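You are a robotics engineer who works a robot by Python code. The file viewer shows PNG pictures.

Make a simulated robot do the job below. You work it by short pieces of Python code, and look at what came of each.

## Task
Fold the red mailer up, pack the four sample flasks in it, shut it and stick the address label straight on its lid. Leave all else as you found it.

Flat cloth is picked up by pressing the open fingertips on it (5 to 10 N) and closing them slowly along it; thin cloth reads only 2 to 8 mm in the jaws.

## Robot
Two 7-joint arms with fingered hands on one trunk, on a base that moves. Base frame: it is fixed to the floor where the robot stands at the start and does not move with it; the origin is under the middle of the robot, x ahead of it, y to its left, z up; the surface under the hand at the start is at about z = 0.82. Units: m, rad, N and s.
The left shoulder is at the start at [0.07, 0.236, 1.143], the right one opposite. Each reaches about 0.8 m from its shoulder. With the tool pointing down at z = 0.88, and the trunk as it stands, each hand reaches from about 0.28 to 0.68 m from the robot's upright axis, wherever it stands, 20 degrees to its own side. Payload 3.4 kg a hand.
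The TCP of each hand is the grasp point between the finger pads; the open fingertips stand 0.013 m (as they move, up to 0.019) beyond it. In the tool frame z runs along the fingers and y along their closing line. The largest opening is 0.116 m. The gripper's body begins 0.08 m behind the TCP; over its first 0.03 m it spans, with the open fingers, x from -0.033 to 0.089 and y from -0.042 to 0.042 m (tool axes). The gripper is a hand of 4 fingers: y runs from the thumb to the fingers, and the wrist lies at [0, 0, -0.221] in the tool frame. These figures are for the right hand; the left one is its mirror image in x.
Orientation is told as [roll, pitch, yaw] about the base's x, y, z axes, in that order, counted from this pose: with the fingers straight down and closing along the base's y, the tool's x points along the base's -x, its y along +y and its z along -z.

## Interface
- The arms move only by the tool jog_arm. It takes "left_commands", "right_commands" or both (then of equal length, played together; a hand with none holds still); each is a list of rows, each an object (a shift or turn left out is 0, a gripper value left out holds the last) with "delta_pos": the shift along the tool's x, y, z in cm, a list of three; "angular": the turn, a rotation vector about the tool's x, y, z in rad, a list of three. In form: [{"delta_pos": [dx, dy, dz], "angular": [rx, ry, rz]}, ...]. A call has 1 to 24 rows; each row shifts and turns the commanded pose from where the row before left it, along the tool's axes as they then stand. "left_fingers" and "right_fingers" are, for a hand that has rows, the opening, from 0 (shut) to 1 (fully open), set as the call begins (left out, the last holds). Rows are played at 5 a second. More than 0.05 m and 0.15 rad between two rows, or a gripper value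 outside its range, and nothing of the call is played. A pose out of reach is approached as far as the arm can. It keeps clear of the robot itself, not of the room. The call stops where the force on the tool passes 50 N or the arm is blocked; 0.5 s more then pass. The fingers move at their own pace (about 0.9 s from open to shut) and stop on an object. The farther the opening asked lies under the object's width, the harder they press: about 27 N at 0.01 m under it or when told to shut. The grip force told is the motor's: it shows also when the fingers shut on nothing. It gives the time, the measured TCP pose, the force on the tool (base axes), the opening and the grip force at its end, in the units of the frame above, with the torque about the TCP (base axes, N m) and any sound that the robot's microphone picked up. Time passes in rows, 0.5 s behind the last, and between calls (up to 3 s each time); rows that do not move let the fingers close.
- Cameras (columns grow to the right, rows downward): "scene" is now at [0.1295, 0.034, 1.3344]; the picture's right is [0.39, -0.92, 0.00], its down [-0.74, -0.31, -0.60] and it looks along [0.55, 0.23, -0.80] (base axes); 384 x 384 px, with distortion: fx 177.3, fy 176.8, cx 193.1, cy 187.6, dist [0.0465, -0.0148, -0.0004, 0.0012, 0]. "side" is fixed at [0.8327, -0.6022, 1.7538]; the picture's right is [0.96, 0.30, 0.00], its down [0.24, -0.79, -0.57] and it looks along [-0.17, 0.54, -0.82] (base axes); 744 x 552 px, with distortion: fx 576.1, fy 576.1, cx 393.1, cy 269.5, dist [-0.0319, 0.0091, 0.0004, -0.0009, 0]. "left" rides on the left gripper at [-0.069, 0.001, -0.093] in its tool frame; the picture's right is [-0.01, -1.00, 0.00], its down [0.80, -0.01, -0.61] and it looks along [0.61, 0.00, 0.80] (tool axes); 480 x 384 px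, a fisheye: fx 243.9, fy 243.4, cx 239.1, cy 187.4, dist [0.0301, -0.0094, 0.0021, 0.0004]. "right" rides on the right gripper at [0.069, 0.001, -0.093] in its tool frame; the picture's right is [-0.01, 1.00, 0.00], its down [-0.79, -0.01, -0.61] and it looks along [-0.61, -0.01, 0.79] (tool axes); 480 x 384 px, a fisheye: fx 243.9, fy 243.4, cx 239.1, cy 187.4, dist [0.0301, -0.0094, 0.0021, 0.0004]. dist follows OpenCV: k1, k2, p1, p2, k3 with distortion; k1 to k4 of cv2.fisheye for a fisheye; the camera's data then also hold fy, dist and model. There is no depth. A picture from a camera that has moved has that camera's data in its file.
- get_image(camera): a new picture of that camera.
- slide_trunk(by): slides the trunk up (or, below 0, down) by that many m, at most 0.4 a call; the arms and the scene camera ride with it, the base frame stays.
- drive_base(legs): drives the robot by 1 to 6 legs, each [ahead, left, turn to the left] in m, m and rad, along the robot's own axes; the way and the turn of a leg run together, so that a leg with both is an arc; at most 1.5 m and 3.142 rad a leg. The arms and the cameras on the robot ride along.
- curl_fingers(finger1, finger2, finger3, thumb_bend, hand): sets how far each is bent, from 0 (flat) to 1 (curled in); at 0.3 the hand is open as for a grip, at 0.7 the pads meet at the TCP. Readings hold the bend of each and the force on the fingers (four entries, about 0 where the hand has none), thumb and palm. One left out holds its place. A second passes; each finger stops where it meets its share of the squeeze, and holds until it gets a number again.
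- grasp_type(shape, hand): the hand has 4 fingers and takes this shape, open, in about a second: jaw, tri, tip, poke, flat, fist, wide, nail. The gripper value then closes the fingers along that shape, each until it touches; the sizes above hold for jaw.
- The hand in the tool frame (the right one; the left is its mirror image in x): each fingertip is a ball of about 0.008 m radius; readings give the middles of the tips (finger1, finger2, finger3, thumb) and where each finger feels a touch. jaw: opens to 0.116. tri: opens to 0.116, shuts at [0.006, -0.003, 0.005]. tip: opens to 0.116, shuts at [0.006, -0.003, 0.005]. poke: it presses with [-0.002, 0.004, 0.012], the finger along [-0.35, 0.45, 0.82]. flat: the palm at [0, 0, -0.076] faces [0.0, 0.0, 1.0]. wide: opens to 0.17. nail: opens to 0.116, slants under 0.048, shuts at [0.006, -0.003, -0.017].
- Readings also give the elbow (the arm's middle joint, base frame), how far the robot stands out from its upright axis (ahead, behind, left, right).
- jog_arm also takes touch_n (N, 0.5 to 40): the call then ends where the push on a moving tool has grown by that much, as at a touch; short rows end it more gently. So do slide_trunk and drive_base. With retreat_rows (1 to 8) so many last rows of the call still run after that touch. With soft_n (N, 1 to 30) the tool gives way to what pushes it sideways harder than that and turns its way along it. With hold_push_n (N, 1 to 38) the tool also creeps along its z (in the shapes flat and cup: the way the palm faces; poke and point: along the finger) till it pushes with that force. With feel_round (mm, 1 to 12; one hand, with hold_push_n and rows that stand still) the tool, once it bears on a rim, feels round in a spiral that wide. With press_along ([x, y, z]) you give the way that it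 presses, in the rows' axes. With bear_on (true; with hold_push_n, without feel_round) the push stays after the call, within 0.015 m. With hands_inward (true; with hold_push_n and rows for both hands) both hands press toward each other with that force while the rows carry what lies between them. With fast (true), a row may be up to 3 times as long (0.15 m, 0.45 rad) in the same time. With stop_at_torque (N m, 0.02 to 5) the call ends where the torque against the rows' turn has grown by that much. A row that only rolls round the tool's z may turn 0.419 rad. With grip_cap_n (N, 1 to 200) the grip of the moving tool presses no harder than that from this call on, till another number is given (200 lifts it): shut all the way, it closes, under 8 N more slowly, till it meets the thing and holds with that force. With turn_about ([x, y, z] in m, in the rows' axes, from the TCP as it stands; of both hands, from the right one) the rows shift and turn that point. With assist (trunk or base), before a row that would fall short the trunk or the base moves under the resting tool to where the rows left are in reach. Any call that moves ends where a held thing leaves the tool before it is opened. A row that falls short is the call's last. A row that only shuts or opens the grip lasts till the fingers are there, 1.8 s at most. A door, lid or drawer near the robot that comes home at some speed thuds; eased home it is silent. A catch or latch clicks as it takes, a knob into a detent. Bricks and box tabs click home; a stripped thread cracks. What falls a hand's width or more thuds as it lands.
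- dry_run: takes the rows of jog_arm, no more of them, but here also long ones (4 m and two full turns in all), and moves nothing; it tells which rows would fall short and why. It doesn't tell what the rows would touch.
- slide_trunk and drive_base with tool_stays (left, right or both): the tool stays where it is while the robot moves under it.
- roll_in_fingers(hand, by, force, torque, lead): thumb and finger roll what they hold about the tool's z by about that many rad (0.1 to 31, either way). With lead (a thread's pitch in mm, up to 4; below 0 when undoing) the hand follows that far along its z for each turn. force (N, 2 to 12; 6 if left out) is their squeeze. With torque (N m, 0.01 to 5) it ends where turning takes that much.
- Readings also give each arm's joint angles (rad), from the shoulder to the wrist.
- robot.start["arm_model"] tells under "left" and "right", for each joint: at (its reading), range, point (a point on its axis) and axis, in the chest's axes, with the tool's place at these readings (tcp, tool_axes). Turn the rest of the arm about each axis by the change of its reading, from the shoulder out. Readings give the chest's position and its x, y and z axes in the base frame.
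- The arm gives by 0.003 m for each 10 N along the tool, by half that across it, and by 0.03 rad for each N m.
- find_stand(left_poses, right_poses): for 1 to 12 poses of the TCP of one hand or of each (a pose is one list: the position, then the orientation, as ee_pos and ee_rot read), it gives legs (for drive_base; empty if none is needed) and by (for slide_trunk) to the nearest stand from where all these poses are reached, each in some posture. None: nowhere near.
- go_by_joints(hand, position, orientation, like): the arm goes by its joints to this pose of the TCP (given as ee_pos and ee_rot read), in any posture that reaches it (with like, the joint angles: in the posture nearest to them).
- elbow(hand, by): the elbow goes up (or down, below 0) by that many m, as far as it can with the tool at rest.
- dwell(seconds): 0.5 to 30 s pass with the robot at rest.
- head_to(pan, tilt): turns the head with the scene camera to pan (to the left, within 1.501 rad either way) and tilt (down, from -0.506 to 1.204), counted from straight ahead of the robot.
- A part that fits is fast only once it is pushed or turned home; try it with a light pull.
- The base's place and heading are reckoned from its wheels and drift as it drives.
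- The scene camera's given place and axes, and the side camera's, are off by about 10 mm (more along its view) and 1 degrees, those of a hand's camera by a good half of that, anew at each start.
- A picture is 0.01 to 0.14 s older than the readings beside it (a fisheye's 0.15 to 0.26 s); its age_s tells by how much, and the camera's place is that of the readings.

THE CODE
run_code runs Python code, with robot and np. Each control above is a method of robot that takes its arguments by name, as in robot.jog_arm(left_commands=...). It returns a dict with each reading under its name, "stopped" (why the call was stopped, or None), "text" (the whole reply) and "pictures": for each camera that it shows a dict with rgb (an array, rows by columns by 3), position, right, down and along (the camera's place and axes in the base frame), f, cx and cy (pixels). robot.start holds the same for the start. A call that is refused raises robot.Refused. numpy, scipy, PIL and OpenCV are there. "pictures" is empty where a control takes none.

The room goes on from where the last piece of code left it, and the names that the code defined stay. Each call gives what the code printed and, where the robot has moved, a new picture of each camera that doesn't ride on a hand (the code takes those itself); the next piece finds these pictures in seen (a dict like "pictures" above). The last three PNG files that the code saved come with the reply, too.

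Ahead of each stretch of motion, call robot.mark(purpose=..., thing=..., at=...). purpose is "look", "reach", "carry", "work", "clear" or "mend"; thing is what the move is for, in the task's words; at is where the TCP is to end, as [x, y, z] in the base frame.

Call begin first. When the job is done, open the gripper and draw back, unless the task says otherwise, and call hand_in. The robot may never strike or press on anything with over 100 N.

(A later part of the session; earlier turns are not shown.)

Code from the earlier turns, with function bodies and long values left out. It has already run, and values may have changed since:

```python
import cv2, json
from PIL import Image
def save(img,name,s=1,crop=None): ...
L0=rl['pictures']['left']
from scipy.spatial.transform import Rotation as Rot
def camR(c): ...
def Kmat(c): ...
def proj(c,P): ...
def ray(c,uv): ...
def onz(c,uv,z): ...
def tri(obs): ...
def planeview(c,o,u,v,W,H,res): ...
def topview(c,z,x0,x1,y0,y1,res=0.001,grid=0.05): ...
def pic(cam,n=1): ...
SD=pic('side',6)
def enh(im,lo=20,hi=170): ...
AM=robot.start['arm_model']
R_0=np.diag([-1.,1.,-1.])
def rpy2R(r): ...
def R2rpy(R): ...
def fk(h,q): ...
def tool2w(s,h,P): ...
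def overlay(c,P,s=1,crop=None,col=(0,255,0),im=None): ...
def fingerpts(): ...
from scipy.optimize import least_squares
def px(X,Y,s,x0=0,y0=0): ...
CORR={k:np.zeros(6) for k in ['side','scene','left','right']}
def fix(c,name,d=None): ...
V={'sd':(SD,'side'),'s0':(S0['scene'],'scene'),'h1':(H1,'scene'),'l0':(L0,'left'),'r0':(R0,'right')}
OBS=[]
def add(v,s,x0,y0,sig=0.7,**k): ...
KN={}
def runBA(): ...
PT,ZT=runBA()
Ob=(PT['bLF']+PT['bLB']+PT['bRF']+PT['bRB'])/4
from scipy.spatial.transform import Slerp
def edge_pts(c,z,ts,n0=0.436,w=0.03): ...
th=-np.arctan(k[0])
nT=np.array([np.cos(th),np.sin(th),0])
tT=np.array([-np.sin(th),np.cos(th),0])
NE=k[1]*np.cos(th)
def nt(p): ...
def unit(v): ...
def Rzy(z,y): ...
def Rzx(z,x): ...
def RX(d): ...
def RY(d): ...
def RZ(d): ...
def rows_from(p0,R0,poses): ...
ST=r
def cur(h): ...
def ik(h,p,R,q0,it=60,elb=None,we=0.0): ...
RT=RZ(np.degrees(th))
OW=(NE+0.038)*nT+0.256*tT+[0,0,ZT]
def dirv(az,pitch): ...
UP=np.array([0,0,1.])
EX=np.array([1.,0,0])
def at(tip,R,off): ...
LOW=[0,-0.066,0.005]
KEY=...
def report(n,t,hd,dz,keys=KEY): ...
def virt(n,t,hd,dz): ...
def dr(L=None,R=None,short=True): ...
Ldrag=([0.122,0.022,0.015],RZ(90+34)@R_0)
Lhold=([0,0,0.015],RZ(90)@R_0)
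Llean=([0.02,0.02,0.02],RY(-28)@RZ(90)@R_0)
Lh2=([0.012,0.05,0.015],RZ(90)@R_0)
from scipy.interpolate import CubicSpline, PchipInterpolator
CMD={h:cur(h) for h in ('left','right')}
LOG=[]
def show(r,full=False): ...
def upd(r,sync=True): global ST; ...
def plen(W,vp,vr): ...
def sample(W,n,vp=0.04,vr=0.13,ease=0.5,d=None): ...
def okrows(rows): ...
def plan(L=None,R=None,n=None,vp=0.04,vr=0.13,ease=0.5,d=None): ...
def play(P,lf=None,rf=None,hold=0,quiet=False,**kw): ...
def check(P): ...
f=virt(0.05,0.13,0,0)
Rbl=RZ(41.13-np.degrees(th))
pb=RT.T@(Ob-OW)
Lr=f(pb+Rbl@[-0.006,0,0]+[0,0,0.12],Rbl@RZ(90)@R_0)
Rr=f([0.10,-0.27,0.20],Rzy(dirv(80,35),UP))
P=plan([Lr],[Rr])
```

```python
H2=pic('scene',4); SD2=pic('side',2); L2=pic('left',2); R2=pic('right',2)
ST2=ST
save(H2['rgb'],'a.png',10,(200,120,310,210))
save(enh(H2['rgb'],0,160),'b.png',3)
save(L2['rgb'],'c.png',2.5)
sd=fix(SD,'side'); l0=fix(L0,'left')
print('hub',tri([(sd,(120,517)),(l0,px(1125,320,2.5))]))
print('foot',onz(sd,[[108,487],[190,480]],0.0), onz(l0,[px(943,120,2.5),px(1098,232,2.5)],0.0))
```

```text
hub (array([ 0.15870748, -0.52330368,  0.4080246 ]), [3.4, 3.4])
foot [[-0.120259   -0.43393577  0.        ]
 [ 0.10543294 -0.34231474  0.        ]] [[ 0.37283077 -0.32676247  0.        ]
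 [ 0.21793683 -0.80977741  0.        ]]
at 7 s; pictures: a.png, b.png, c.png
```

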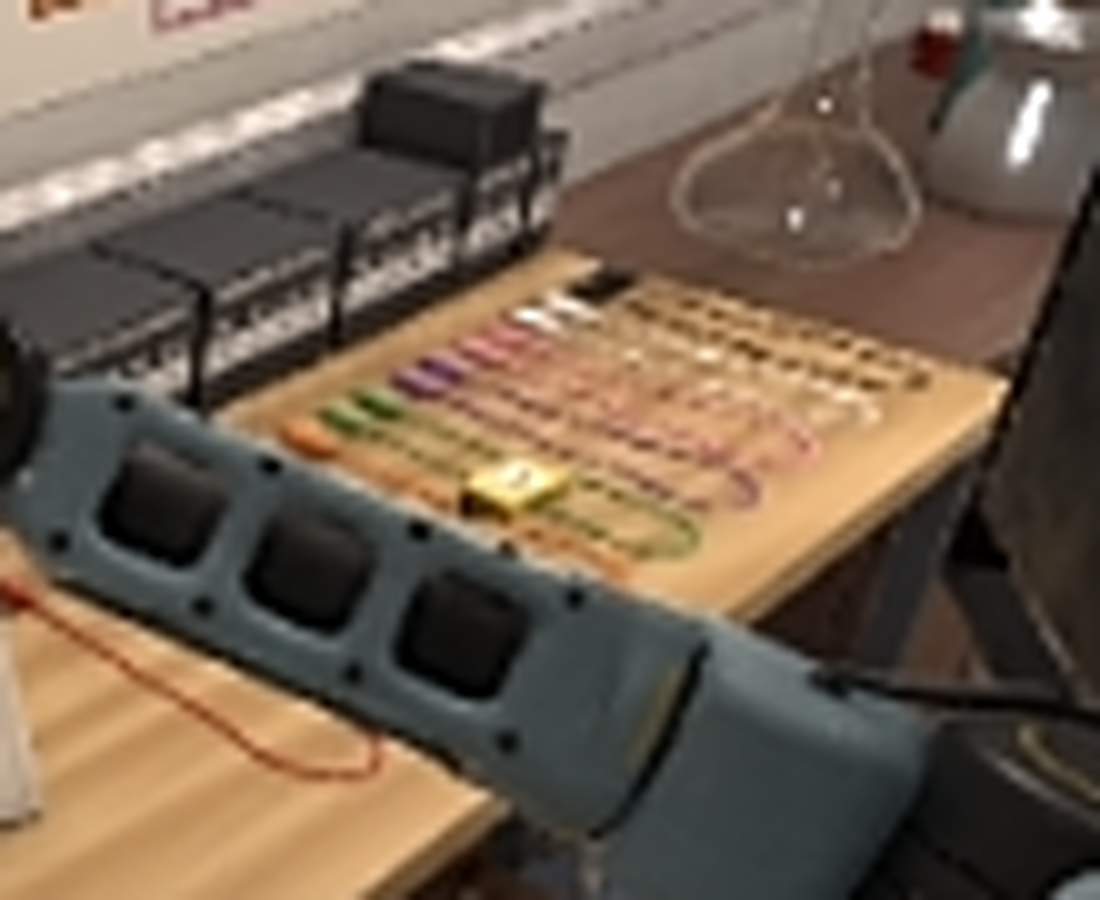

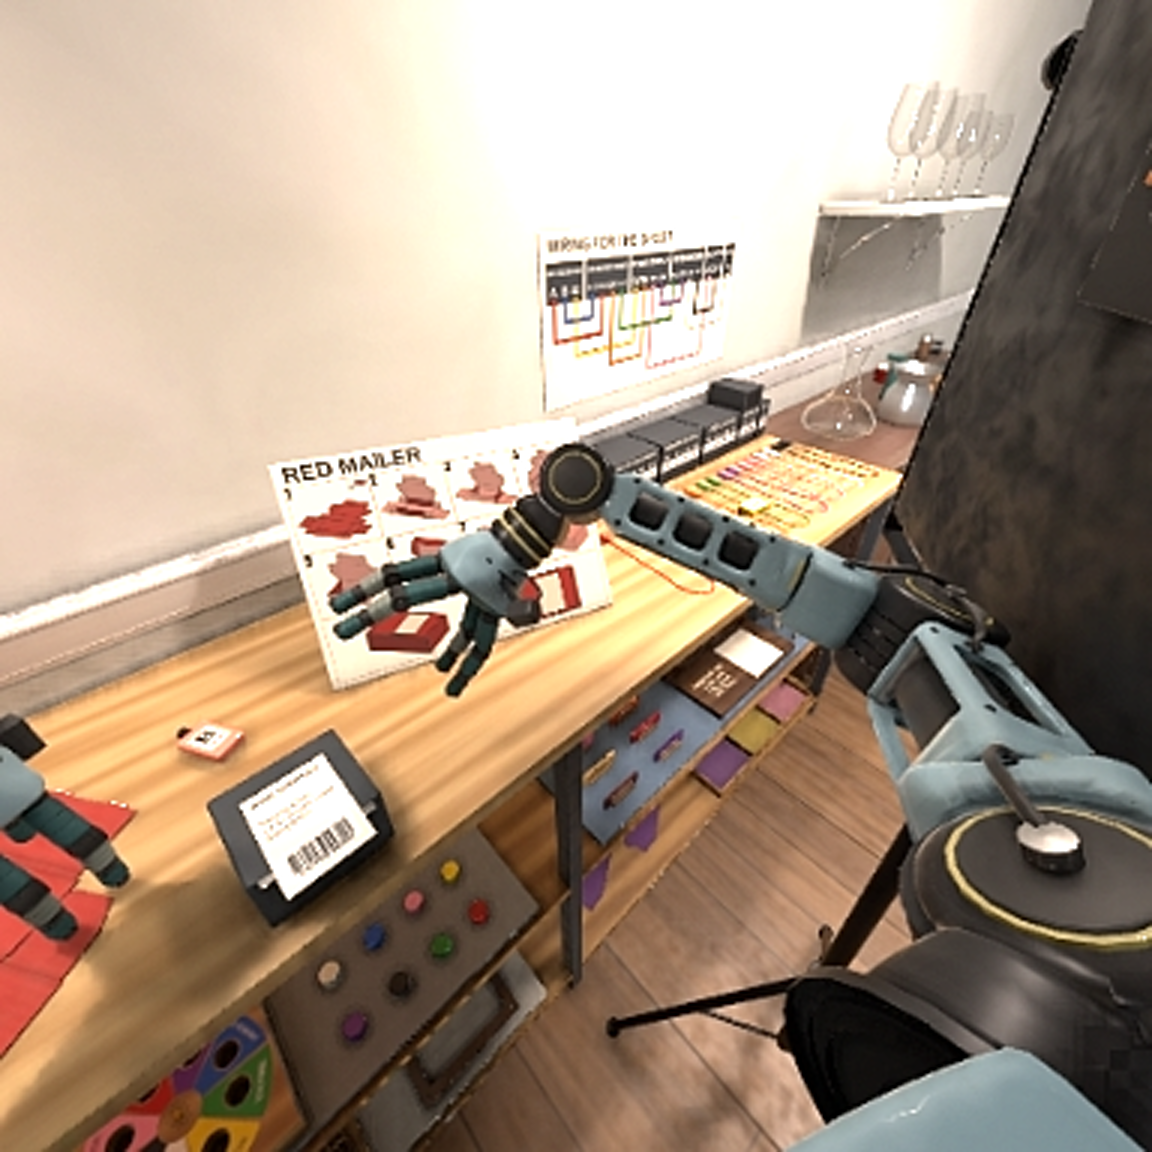

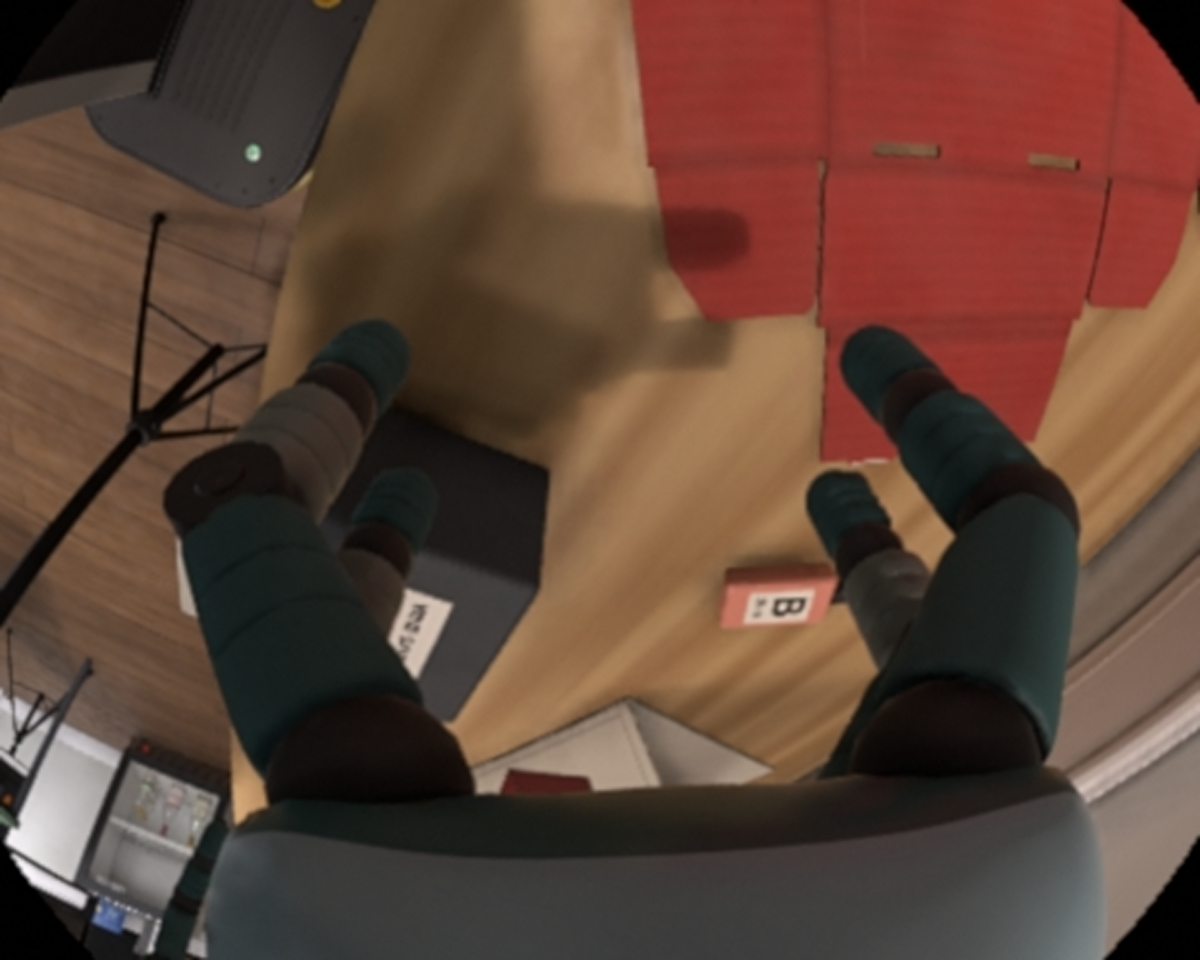

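```python
x,y,hd=ST['robot x, y, heading']; goal=0.05*nT+0.13*tT; dth=th-hd
v=RZ(-np.degrees(hd+dth/2))@(goal-[x,y,0]); print(v,dth)
robot.mark(purpose='reach',thing='red mailer blank',at=list(Ob+[0,0,0.12]))
r=upd(robot.drive_base(legs=[[float(v[0]),float(v[1]),float(dth)]])); show(r,True)
r=upd(robot.head_to(pan=0.25,tilt=0.95))
H3=pic('scene',3); SD3=pic('side',3); L3=pic('left',2); R3=pic('right',2); ST3=ST
save(H3['rgb'],'a.png',3); save(L3['rgb'],'b.png',2.5); save(R3['rgb'],'c.png',2.5)
```

```text
[0.04275523 0.12895617 0.        ] 0.12206924920474677
t: 8.8
left_ee_pos: [0.5414, 0.3352, 0.941]
left_ee_rot: [0.002, -0.002, 2.288]
left_wrist_force: [-0.3, -0.1, 0.7]
left_moment: [-0.03, 0.01, 0.0]
left_finger_gap: 0.0848
left_grasp_force: 0.1
left_shape: jaw
left_bend: [0.4, 0.4, 0.4, 0.41]
left_finger forces: [0.0, 0.0, 0.0, 0.0, 0.0, 0.0]
left_fingertips: [[-0.0195, 0.0511, 0.004], [0.0186, 0.0504, 0.0037], [0.019, -0.0511, 0.0039], [-0.0192, -0.0508, 0.0049]]
left_joint angles: [1.368, 0.555, -1.227, 1.485, -1.766, 1.787, 1.473]
left_elbow: [0.3046, 0.5207, 1.1016]
right_ee_pos: [0.5619, 0.0456, 1.0191]
right_ee_rot: [0.968, -0.001, -0.055]
right_wrist_force: [0.5, 0.0, -0.7]
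right_moment: [0.02, -0.01, -0.03]
right_finger_gap: 0.1158
right_grasp_force: 0.1
right_shape: jaw
right_bend: [0.3, 0.3, 0.3, 0.3]
right_finger forces: [0.0, 0.1, 0.1, 0.1, 0.1, 0.0]
right_fingertips: [[0.0194, 0.0655, 0.0045], [-0.0192, 0.0657, 0.0053], [-0.0189, -0.0659, 0.0046], [0.0198, -0.0653, 0.0048]]
right_joint angles: [0.977, 1.023, -0.808, 1.742, 2.019, -1.18, -0.871]
right_elbow: [0.3019, -0.3009, 1.0694]
trunk travel left (down, up): [-0.65, 0.29]
robot x, y, heading: [0.0325, 0.1302, 0.122]
stands out: [0.602, 0.263, 0.43, 0.535]
chest position: [0.0389, 0.1269, 1.1435]
chest axes: [[0.9924, 0.1229, -0.0029], [-0.1229, 0.9924, 0.0011], [0.003, -0.0007, 1.0]]
head pan, tilt: [-0.649, 0.599]
at 10 s; pictures: scene, side, a.png, b.png, c.png
```

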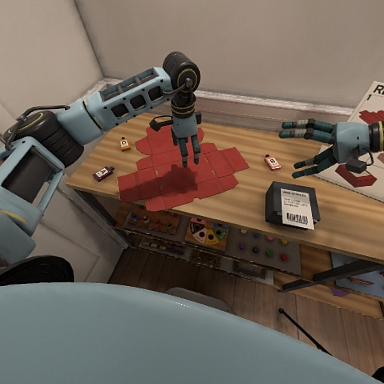

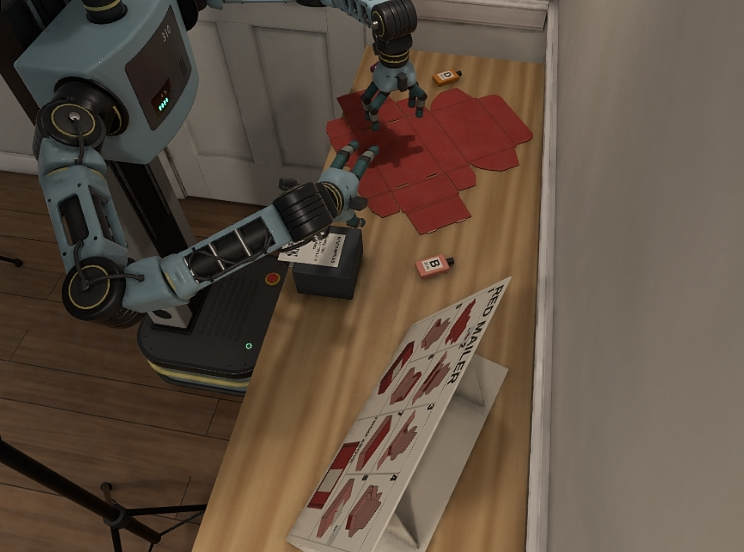

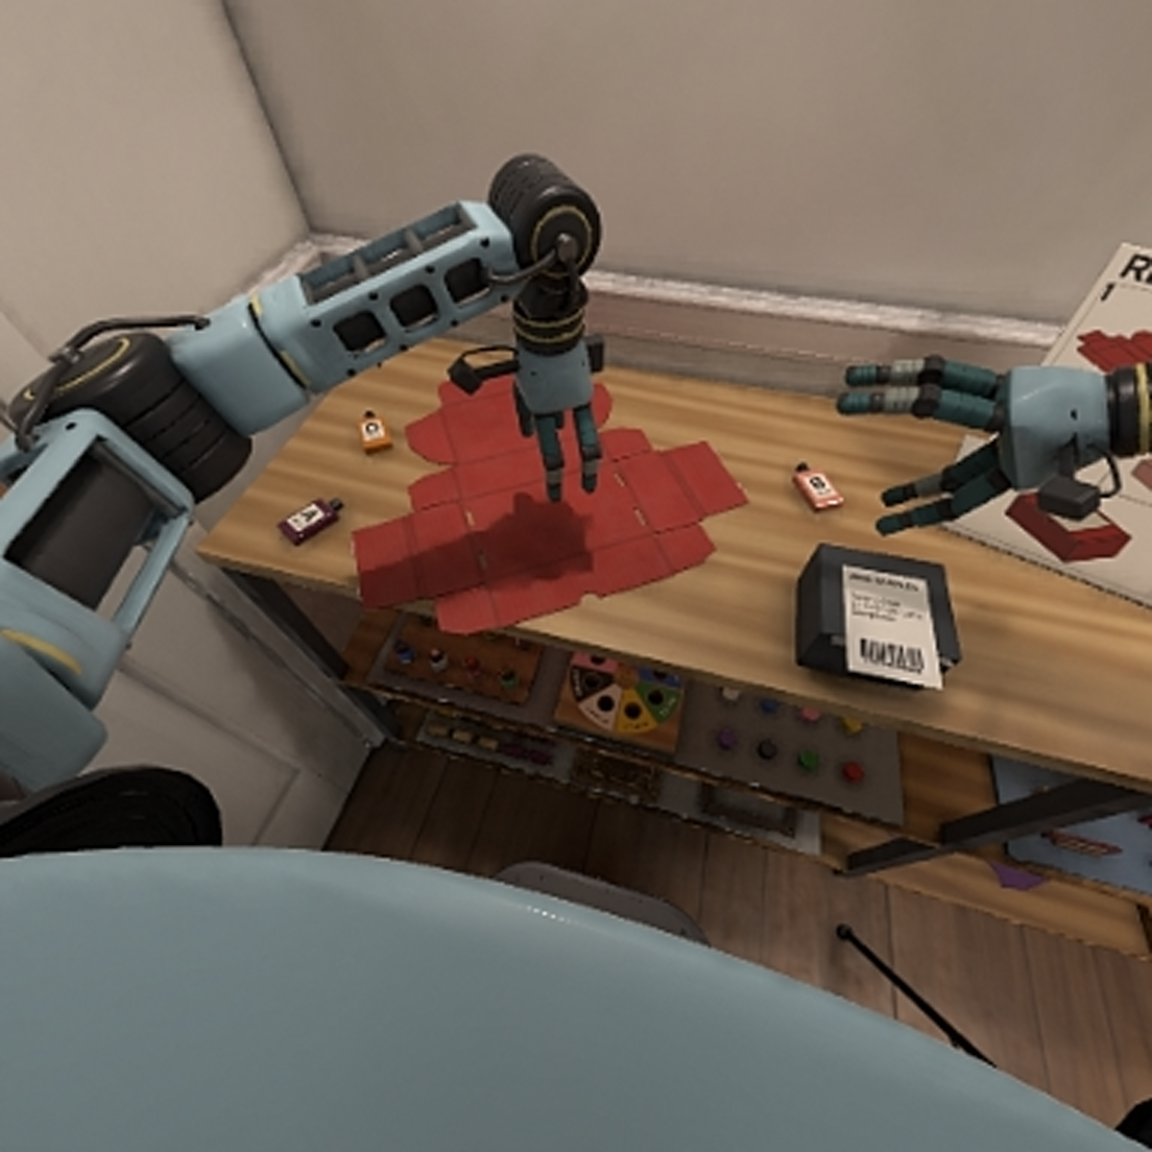

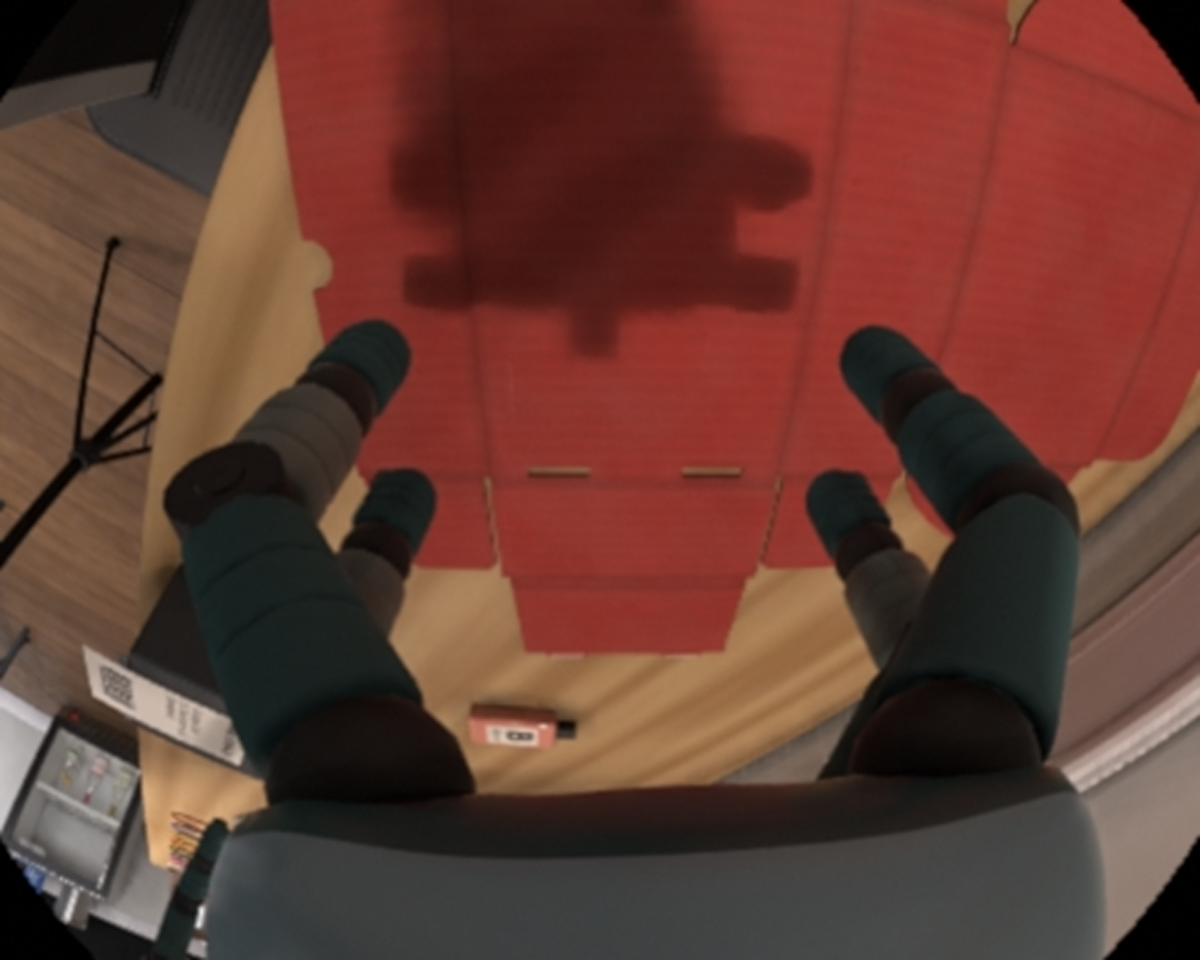

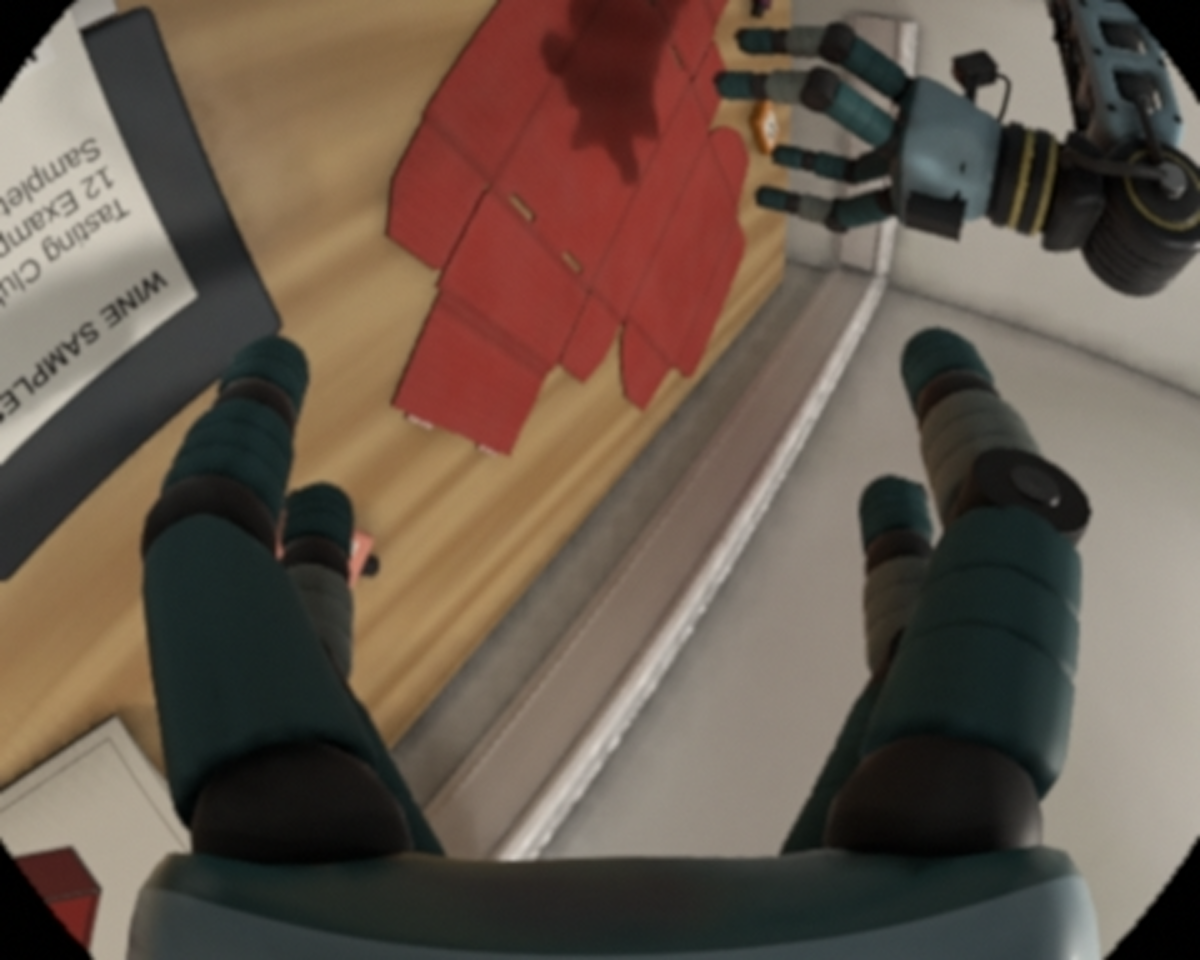

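```python
V.update({'l2':(L2,'left'),'l3':(L3,'left'),'r3':(R3,'right'),'h3':(H3,'scene'),'sd3':(SD3,'side'),'sd2':(SD2,'side'),'h2':(H2,'scene')})
POST={'l3','r3','h3'}
add('l3',2.5,0,0,0.5,bSF=(559,472),bSB=(711,472),bRF=(525,653),bRB=(725,652),bV=(1014,43),bN=(331,266))
add('l2',2.5,0,0,0.5,bSF=(906,150),bSB=(1053,161),bRF=(821,460),bE=(706,319),pBL=(540,587),qBL=(549,470),cBL=(630,697),lBL=(453,603))
add('r3',2.5,0,0,0.5,bRF=(393,405),bRB=(511,456),bSF=(522,208),bSB=(571,263),bE=(387,232),bDR=(643,410),lBL=(198,295),pBL=(281,326),cBL=(118,716))
add('h3',3,0,0,bLB=(354,531),bLF=(362,609),bRF=(747,500),bRB=(705,442),lBL=(843,566),lBR=(924,579),lFR=(943,688),lFL=(848,670),qFL=(796,662),bN=(589,595))
add('sd',6,320,75,0.5,bSF=(497,662),bSB=(667,606),bE=(373,857),bV=(662,218),bN=(180,556))
add('sd',9,260,200,qBL=(928,465))
# fingertips seen after the drive
KP={}
for h in ['left','right']:
    for i,p in enumerate(tool2w(ST3,h,ST3[h+'_fingertips'])): KP['P'+h[0]+str(i)]=p
save(enh(SD3['rgb'],0,150),'a.png',6,(310,60,450,240))
add('r3',2.5,0,0,0.7,Pl0=(748,41),Pl1=(728,85),Pl2=(767,198),Pl3=(783,156))
add('l3',2.5,0,0,1.2,Pl0=(377,355),Pl3=(873,360),Pl1=(408,497),Pl2=(833,498))
add('h3',3,0,0,0.8,Pl0=(555,493),Pl1=(589,484),Pr3=(886,526),Pr2=(891,497),Pr0=(846,404),Pr1=(853,375))
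def drift(c,o):
    R=RZ(np.degrees(o[2])); c=dict(c); c['position']=R@c['position']+[o[0],o[1],0]
    for k in('right','down','along'): c[k]=R@c[k]
    return c
def runBA2():
    names=sorted({o[1] for o in OBS if o[1] not in KN and o[1] not in KP})
    P0=[tri([(V[v][0],uv) for v,n,uv,s in OBS if n==nm])[0] for nm in names]
    cams=list(CORR)
    def res(x,show=False):
        D={k:x[6*i:6*i+6] for i,k in enumerate(cams)}; zt=x[24]; o=x[25:28]; P=dict(zip(names,x[28:].reshape(-1,3))); P.update(KN)
        P.update({k:RZ(np.degrees(o[2]))@p+[o[0],o[1],0] for k,p in KP.items()})
        FV={k:fix(c,nm,D[nm]) for k,(c,nm) in V.items()}
        for k in POST: FV[k]=drift(FV[k],o)
        out=[]
        for v in FV:
            ob=[q for q in OBS if q[0]==v]
            if not ob: continue
            e=proj(FV[v],np.array([P[q[1]] for q in ob]))-np.array([q[2] for q in ob])
            out+=list((e/np.array([q[3] for q in ob])[:,None]).ravel())
            if show:
                for q,ee in zip(ob,e):
                    if np.abs(ee).max()>1.3: print(v,q[1],ee.round(1))
        for k in cams:
            f=1 if k in('side','scene') else 0.6
            out+=list(D[k][:3]/(np.array([0.007,0.007,0.012])*f))+list(D[k][3:]/(0.012*f))
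        for n in names:
            if n[0]=='b': out.append((P[n][2]-zt-0.0015)/0.0005)
            if n[0]=='q': out.append((P[n][2]-zt)/0.002)
        out.append((zt-0.82)/0.005); out+=list(o/[0.005,0.005,0.01])
        return np.array(out)
    s=least_squares(res,np.r_[np.concatenate(list(CORR.values())),0.82,0,0,0,np.ravel(P0)],loss='soft_l1'); res(s.x,True)
    for i,k in enumerate(cams): CORR[k]=s.x[6*i:6*i+6]; print(k,CORR[k].round(4))
    print('zt',s.x[24],'odo',s.x[25:28]); return dict(zip(names,s.x[28:].reshape(-1,3))),s.x[24],s.x[25:28]
PT2,ZT2,ODO=runBA2()
sd=drift(fix(SD3,'side'),[0,0,0])
print((proj(sd,np.array([RZ(np.degrees(ODO[2]))@p+[ODO[0],ODO[1],0] for p in KP.values()]))-[310,60]+0.5)*6)
for k,v in PT2.items(): print(k,v.round(4))
```

```text
sd cBL [ 1.8 -0.2]
s0 r3 [-0.4  2. ]
l0 l0 [-0.2 -3.1]
l0 l3 [-0.9 -4.3]
l0 l1 [-2.2 -0.7]
r0 r2 [0.1 2.2]
r0 r1 [-1.4  0.2]
l3 Pl0 [-1.7  0.6]
l3 Pl1 [-0.   2.3]
l3 Pl2 [1.4 2.6]
side [-0.0071  0.0022  0.0005  0.0122  0.0005  0.0046]
scene [ 0.0087  0.0062 -0.0126 -0.0046 -0.0109 -0.002 ]
left [-0.0063  0.0034 -0.0079 -0.0029 -0.001   0.001 ]
right [-0.0025 -0.0008 -0.     -0.0045  0.0046  0.0093]
zt 0.8221048192795118 odo [-0.00147167 -0.00020341 -0.00019509]
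[[354.4120754  338.99984502]
 [398.14481616 402.97205658]
 [659.01003977 326.88002683]
 [612.70346322 266.47411218]
 [267.38717616 510.41875746]
 [394.07025698 541.47455356]
 [311.23131538 977.31560543]
 [192.10923218 941.20282673]]
bDR [0.8207 0.3853 0.8235]
bE [0.5697 0.1461 0.8235]
bLB [0.4323 0.568  0.8237]
bLF [0.3419 0.4891 0.8237]
bN [0.4549 0.2653 0.8235]
bRB [0.751  0.2042 0.8237]
bRF [0.6592 0.1245 0.8238]
bSB [0.6385 0.2924 0.8235]
bSF [0.5863 0.2464 0.8236]
bV [0.5821 0.5088 0.8236]
cBL [ 0.7045 -0.0867  0.8235]
cBR [ 0.6232 -0.495   0.8232]
lBL [0.5368 0.0249 0.8968]
lBR [ 0.5485 -0.0505  0.8968]
lFL [0.4248 0.0085 0.8953]
lFR [ 0.4358 -0.0668  0.8948]
pBL [0.5601 0.0487 0.8932]
pBR [ 0.5771 -0.0665  0.8935]
pFL [0.4548 0.0333 0.8936]
pFR [ 0.4727 -0.0823  0.8931]
qBL [0.5593 0.048  0.8226]
qFL [0.4564 0.0342 0.8221]
qFR [ 0.4722 -0.082   0.8221]
at 10 s; pictures: a.png
```

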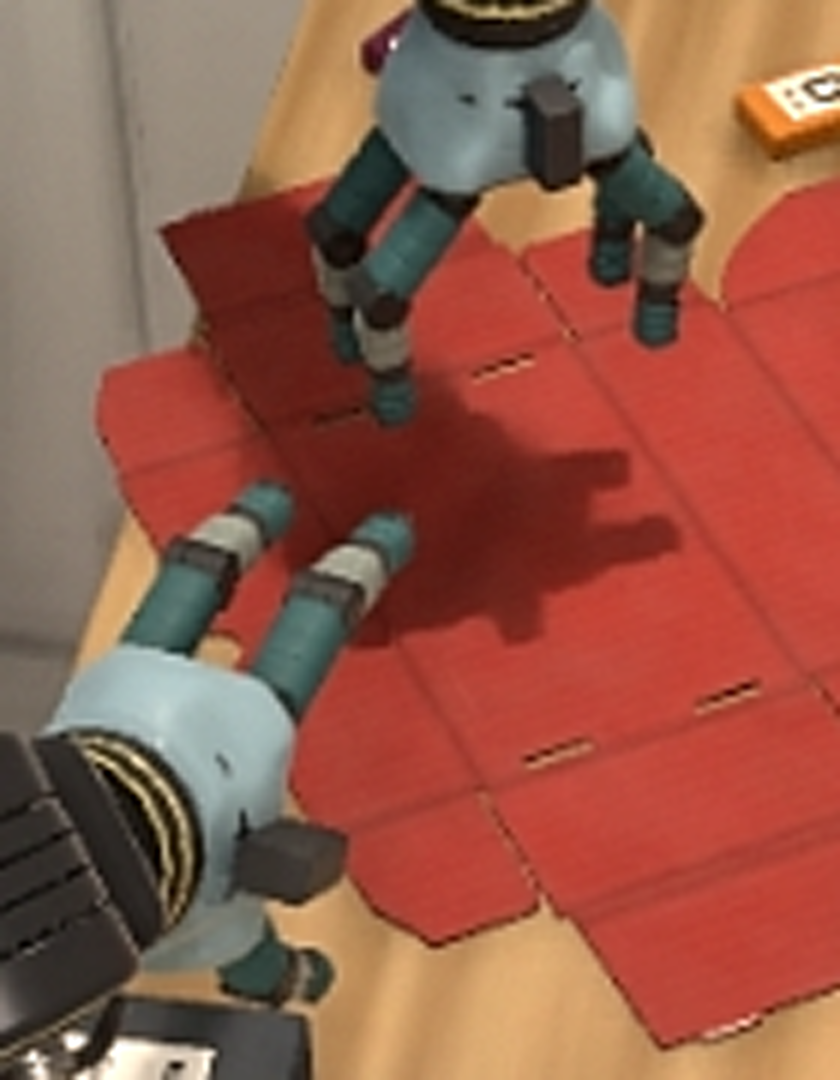

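```python
def inv_odo(o):
    R=RZ(-np.degrees(o[2])); t=-R@[o[0],o[1],0]; return [t[0],t[1],-o[2]]
def cam(name,n=2):
    c=fix(pic(name,n),name)
    return drift(c,inv_odo(ODO)) if name=='side' else c
def w2o(p): o=inv_odo(ODO); return np.asarray(p)@RZ(np.degrees(o[2])).T+[o[0],o[1],0]
ZT=ZT2
sd=drift(fix(SD,'side'),inv_odo(ODO))
E=edge_pts(sd,ZT,[-0.55,-0.5,-0.3,-0.2,0.08,0.12,0.16,0.2,0.5,0.55,0.6,0.64])
k=np.polyfit(E[:,1],E[:,0],1); th=-np.arctan(k[0]); nT=np.array([np.cos(th),np.sin(th),0]); tT=np.array([-np.sin(th),np.cos(th),0]); NE=k[1]*np.cos(th); RT=RZ(np.degrees(th))
print(np.degrees(th),NE)
l3=fix(L3,'left'); print('edge by left cam',nt(onz(l3,[px(272,45,2.5),px(210,197,2.5),px(163,378,2.5),px(141,560,2.5)],ZT)).tolist())
h3=fix(H3,'scene'); print('edge by head',nt(onz(h3,[px(200,548,3),px(700,665,3),px(1100,763,3)],ZT)).tolist())
PP={k:w2o(v) for k,v in PT2.items()}
Yb=(PP['bLF']+PP['bLB']-PP['bRF']-PP['bRB'])/2; Yb[2]=0; Yb=unit(Yb); Xb=np.cross(Yb,UP)
Ob=(PP['bLF']+PP['bLB']+PP['bRF']+PP['bRB'])/4; Ob[2]=ZT; yawb=np.degrees(np.arctan2(Xb[1],Xb[0])); print(Ob,yawb,nt(Ob))
BX,BY,HW,EYc=0.066,0.108,0.0645,0.1036
def T4(R=np.eye(3),p=(0,0,0)): T=np.eye(4); T[:3,:3]=R; T[:3,3]=p; return T
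def panels(a):
    g=lambda k:a.get(k,0.0); out={}
    def put(n,T,pts): P=np.c_[np.array(pts,float),np.zeros(len(pts)),np.ones(len(pts))]; out[n]=((P@T.T)[:,:3],T)
    def child(T,p,rot,ang): return T@T4(RZ(rot),[p[0],p[1],0])@T4(RY(-ang))   # local x runs away from the crease
    B=T4(p=[0,0,0.001])
    put('base',B,[(-BX,-BY),(BX,-BY),(BX,BY),(-BX,BY)])
    F=child(B,(-BX,0),180,g('f')); K=child(B,(BX,0),0,g('b'))
    put('f',F,[(0,-EYc),(HW+.0005,-EYc),(HW+.0005,-.011),(HW-.01,0),(HW+.0005,.011),(HW+.0005,EYc),(0,EYc)]); put('b',K,[(0,-EYc),(HW,-EYc),(HW,EYc),(0,EYc)])
    for W,nm,sg in ((F,'f',-1),(K,'b',1)):
        for s,sn in ((1,'L'),(-1,'R')):
            ly=s*sg; Ee=child(W,(0,ly*EYc),90*ly,g('e'+nm+sn))
            put('e'+nm+sn,Ee,[(x,-ly*y) for x,y in [(0,.0035),(.063,.0035),(.063,.046),(.035,.060),(0,.062)]])
    Ld=child(K,(HW,0),0,g('lid')); put('lid',Ld,[(0,-.0962),(.128,-.0962),(.128,.0962),(0,.0962)])
    put('tuck',child(Ld,(.128,0),0,g('tuck')),[(0,-.092),(.04,-.092),(.053,-.087),(.0585,-.074),(.0585,.074),(.053,.087),(.04,.092),(0,.092)])
    for s,sn in ((1,'L'),(-1,'R')):
        put('d'+sn,child(Ld,(0,s*.0962),90*s,g('d'+sn)),[(x,-s*y) for x,y in [(0,.001),(.021,.009),(.041,.029),(.057,.058),(.057,.1015),(0,.121)]])
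        O=child(B,(0,s*BY),90*s,g('o'+sn)); put('o'+sn,O,[(0,-BX),(HW,-BX),(HW,BX),(0,BX)])
        S=child(O,(HW,0),0,g('s'+sn) if 's'+sn in a else g('i'+sn)/2); put('s'+sn,S,[(0,-.0635),(.0075,-.0635),(.0075,.0635),(0,.0635)])
        I=child(S,(.0075,0),0,g('i'+sn)-(g('s'+sn) if 's'+sn in a else g('i'+sn)/2))
        put('i'+sn,I,[(0,-.0635),(.0615,-.06),(.0615,-.047),(.0645,-.046),(.0645,-.024),(.0615,-.023),(.0615,.023),(.0645,.024),(.0645,.046),(.0615,.047),(.0615,.06),(0,.0635)])
        for sx in(1,-1): put('slot%d'%sx+sn,B,[(sx*.021,s*.099),(sx*.0485,s*.099),(sx*.0485,s*.1025),(sx*.021,s*.1025)])
    return out
BOX={'o':Ob.copy(),'yaw':yawb,'tilt':0.0,'a':{}}
def Rbox(B=None): B=B or BOX; return RZ(B['yaw'])@RY(-B.get('tilt',0))
def b2w(p,B=None): B=B or BOX; return B['o']+np.asarray(p,float)@Rbox(B).T
def w2b(p,B=None): B=B or BOX; return (np.asarray(p,float)-B['o'])@Rbox(B)
def view(c,s=2.5,crop=None,B=None,draw=True,e=None,skip=()):
    B=B or BOX; a=np.array(c['rgb']); a=enh(a,*e) if e else a
    if crop: a=a[crop[1]:crop[3],crop[0]:crop[2]]
    a=cv2.resize(a,None,fx=s,fy=s,interpolation=cv2.INTER_CUBIC); o=np.array(crop[:2]) if crop else np.zeros(2)
    if draw:
        ov=a.copy()
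        for n,(P,T) in panels(B['a']).items():
            if n in skip: continue
            Q=np.concatenate([np.linspace(P[i],P[(i+1)%len(P)],8) for i in range(len(P))])
            uv=(proj(c,b2w(Q,B))-o+0.5)*s-0.5
            if np.all(np.isfinite(uv)): cv2.polylines(ov,[(uv*16).astype(np.int32)],True,(0,255,255),1,cv2.LINE_AA,4)
        a=cv2.addWeighted(a,0.45,ov,0.55,0)
    return a
def out(a,n): Image.fromarray(a).save(n)
out(view(l3),'a.png'); out(view(sd,5,(310,70,550,250),e=(0,150)),'b.png'); out(view(fix(R3,'right')),'c.png')
```

```text
6.920070952800804 0.42655949454009706
edge by left cam [[0.4253, 0.2753], [0.4242, 0.2095], [0.4239, 0.1114], [0.4247, -0.0461]]
edge by head [[0.4311, 0.6769], [0.43, 0.0742], [0.4275, -0.2851]]
[0.54747773 0.34675547 0.82210482] 41.1356268264998 [0.5853 0.2783]
at 10 s; pictures: a.png, b.png, c.png
```

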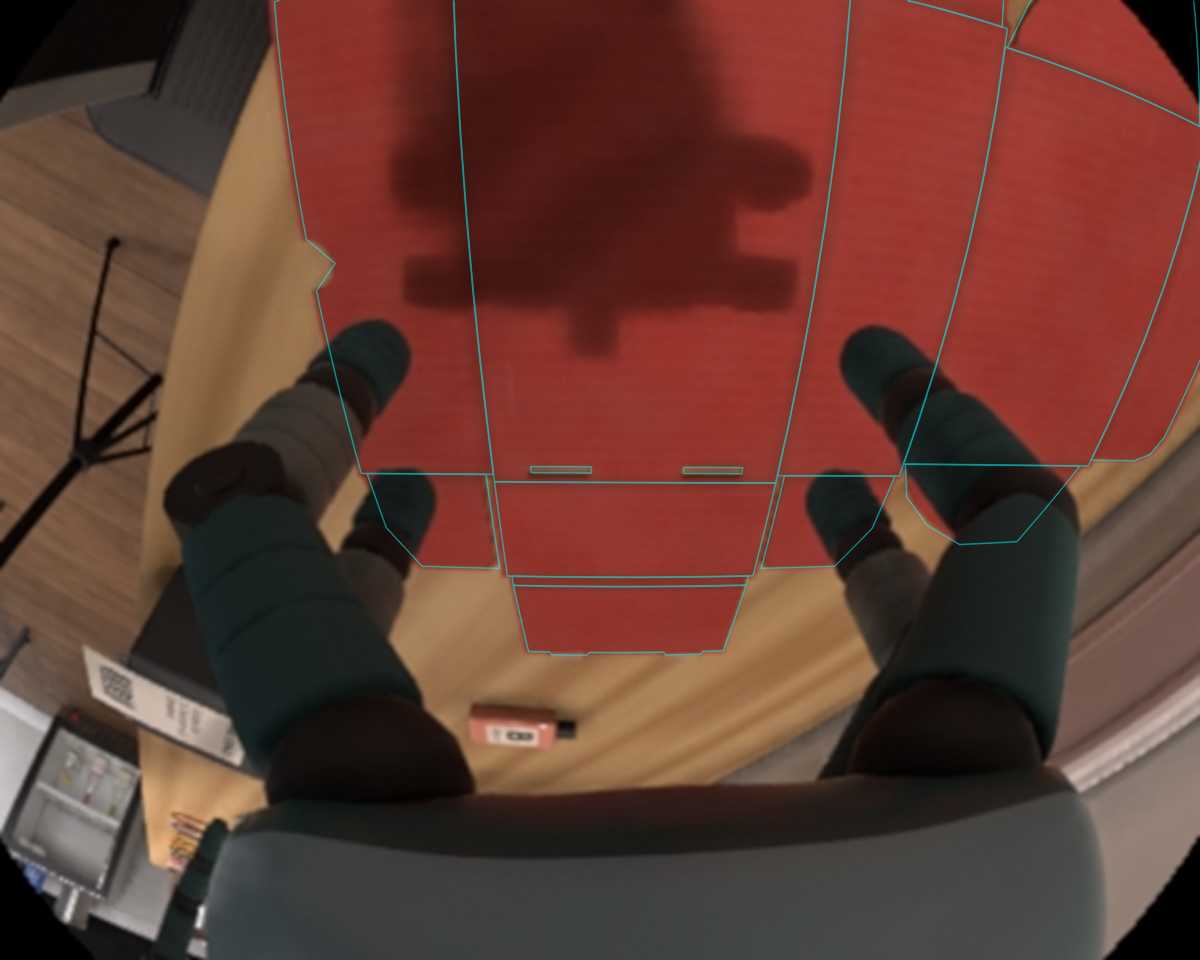

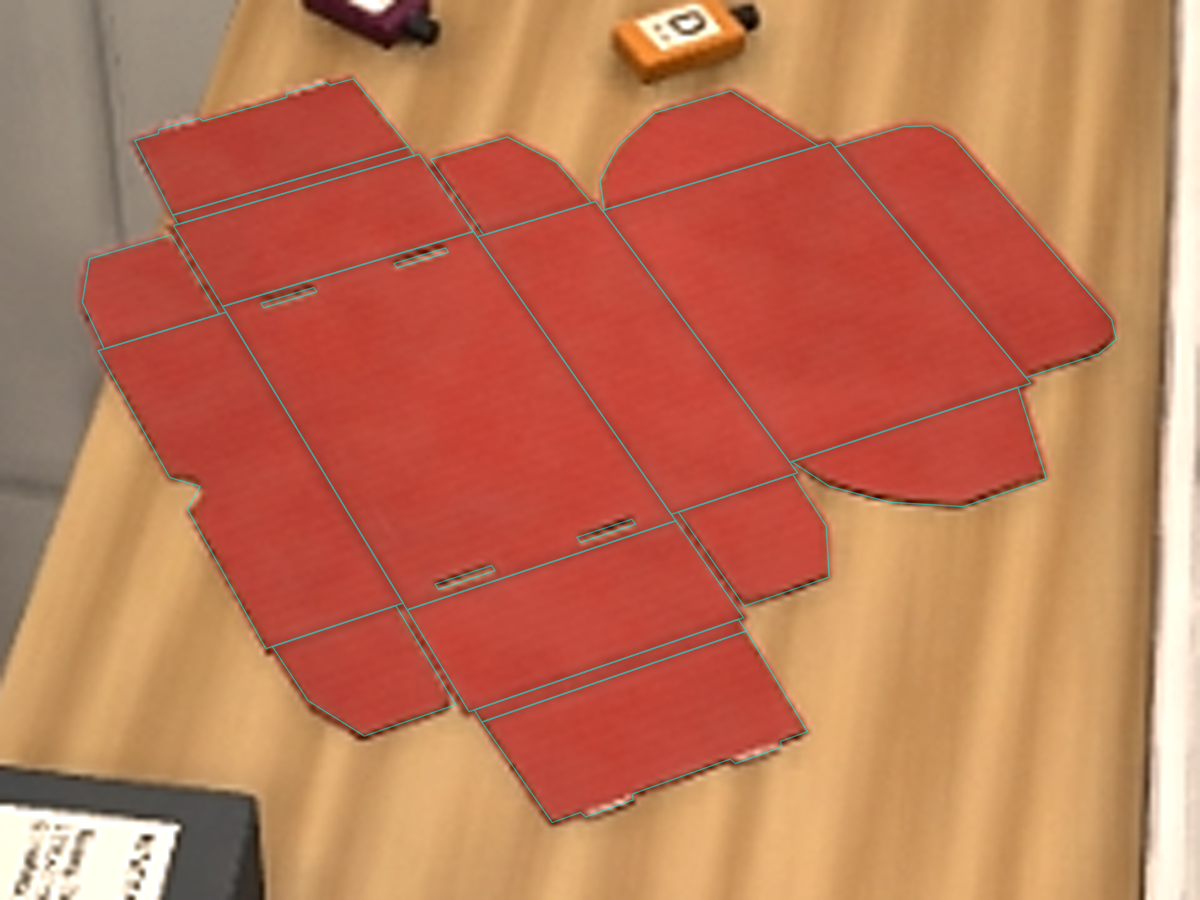

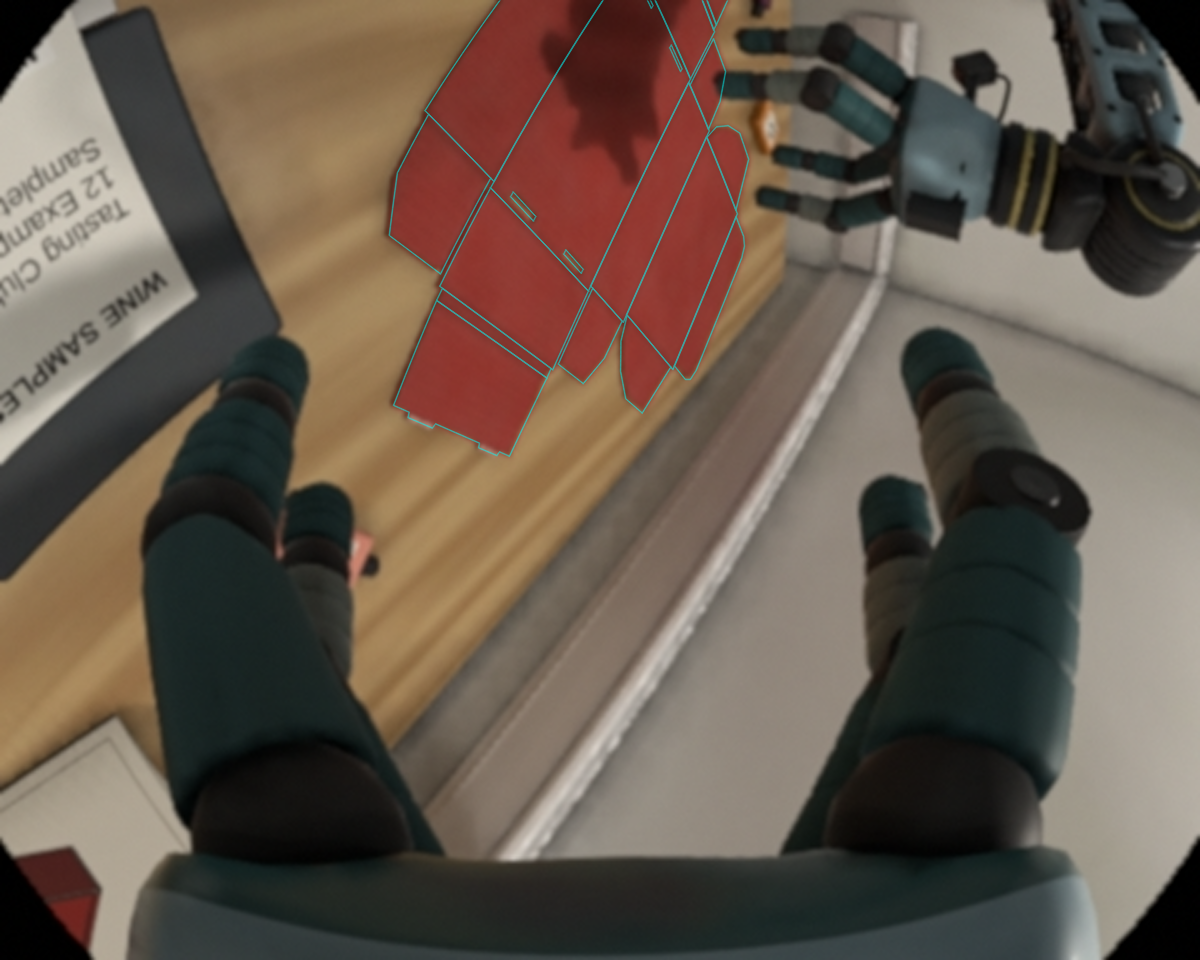

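```python
NE=0.4255
def bp(p,R,B=None): return b2w(p,B),Rbox(B)@R
RL=RZ(90)@R_0
robot.mark(purpose='reach',thing='red mailer blank',at=list(b2w([-0.005,0,0.014])))
r=play(plan([bp([-0.005,0,0.024],RL)],vp=0.025),quiet=True)
r=play(plan([bp([-0.005,0,0.006],RL)],n=6,ease=0),touch_n=3)
print(w2b(tool2w(r,'left',r['left_fingertips'])).round(4))
```

```text
STOPPED: stopped in row 6 (left hand): the force on the tool changed by as much as was asked; the commanded pose now lies on the row's line, as far along as the tool got
t: 13.4
left_ee_pos: [0.5438, 0.3443, 0.8359]
left_ee_rot: [0.002, -0.002, 2.288]
left_wrist_force: [0.8, -0.3, 1.5]
left_finger_gap: 0.0847
left_grasp_force: 0.0
left_finger forces: [0.0, 0.1, 0.0, 0.0, 0.0, 0.0]
left_joint angles: [1.208, 0.562, -1.311, 1.429, -1.881, 1.585, 1.421]
left_elbow: [0.2925, 0.5186, 1.0606]
right_ee_pos: [0.5627, 0.0472, 1.0189]
right_ee_rot: [0.965, 0.001, -0.058]
right_wrist_force: [0.1, 0.1, -0.6]
right_finger_gap: 0.1158
right_grasp_force: 0.1
right_finger forces: [0.0, 0.1, 0.1, 0.0, 0.0, 0.1]
right_joint angles: [0.977, 1.021, -0.808, 1.742, 2.019, -1.18, -0.871]
right_elbow: [0.3019, -0.3009, 1.0694]
left joints allow a turn about the tool's z of: [4.363, -1.571]
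stopped in row 6 (left hand): the force on the tool changed by as much as was asked; the commanded pose now lies on the row's line, as far along as the tool got
left off plan mm [0.1 0.8 7.8] deg 0.2
[[-0.0555  0.0201  0.0099]
 [-0.0548 -0.018   0.0102]
 [ 0.0467 -0.0185  0.0098]
 [ 0.0464  0.0197  0.0088]]
at 13 s; pictures: scene, side
```

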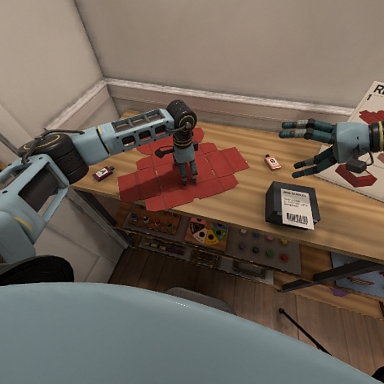

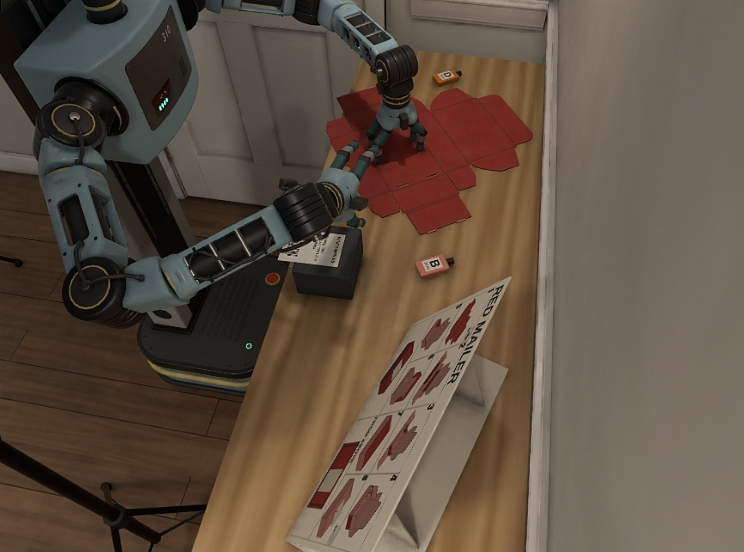

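```python
from matplotlib.path import Path as MPath
```

```text
Traceback (most recent call last):
  File "code22", line 2, in <module>
    from matplotlib.path import Path as MPath
ModuleNotFoundError: No module named 'matplotlib'
at 13 s; pictures: none, as the robot has not moved
```

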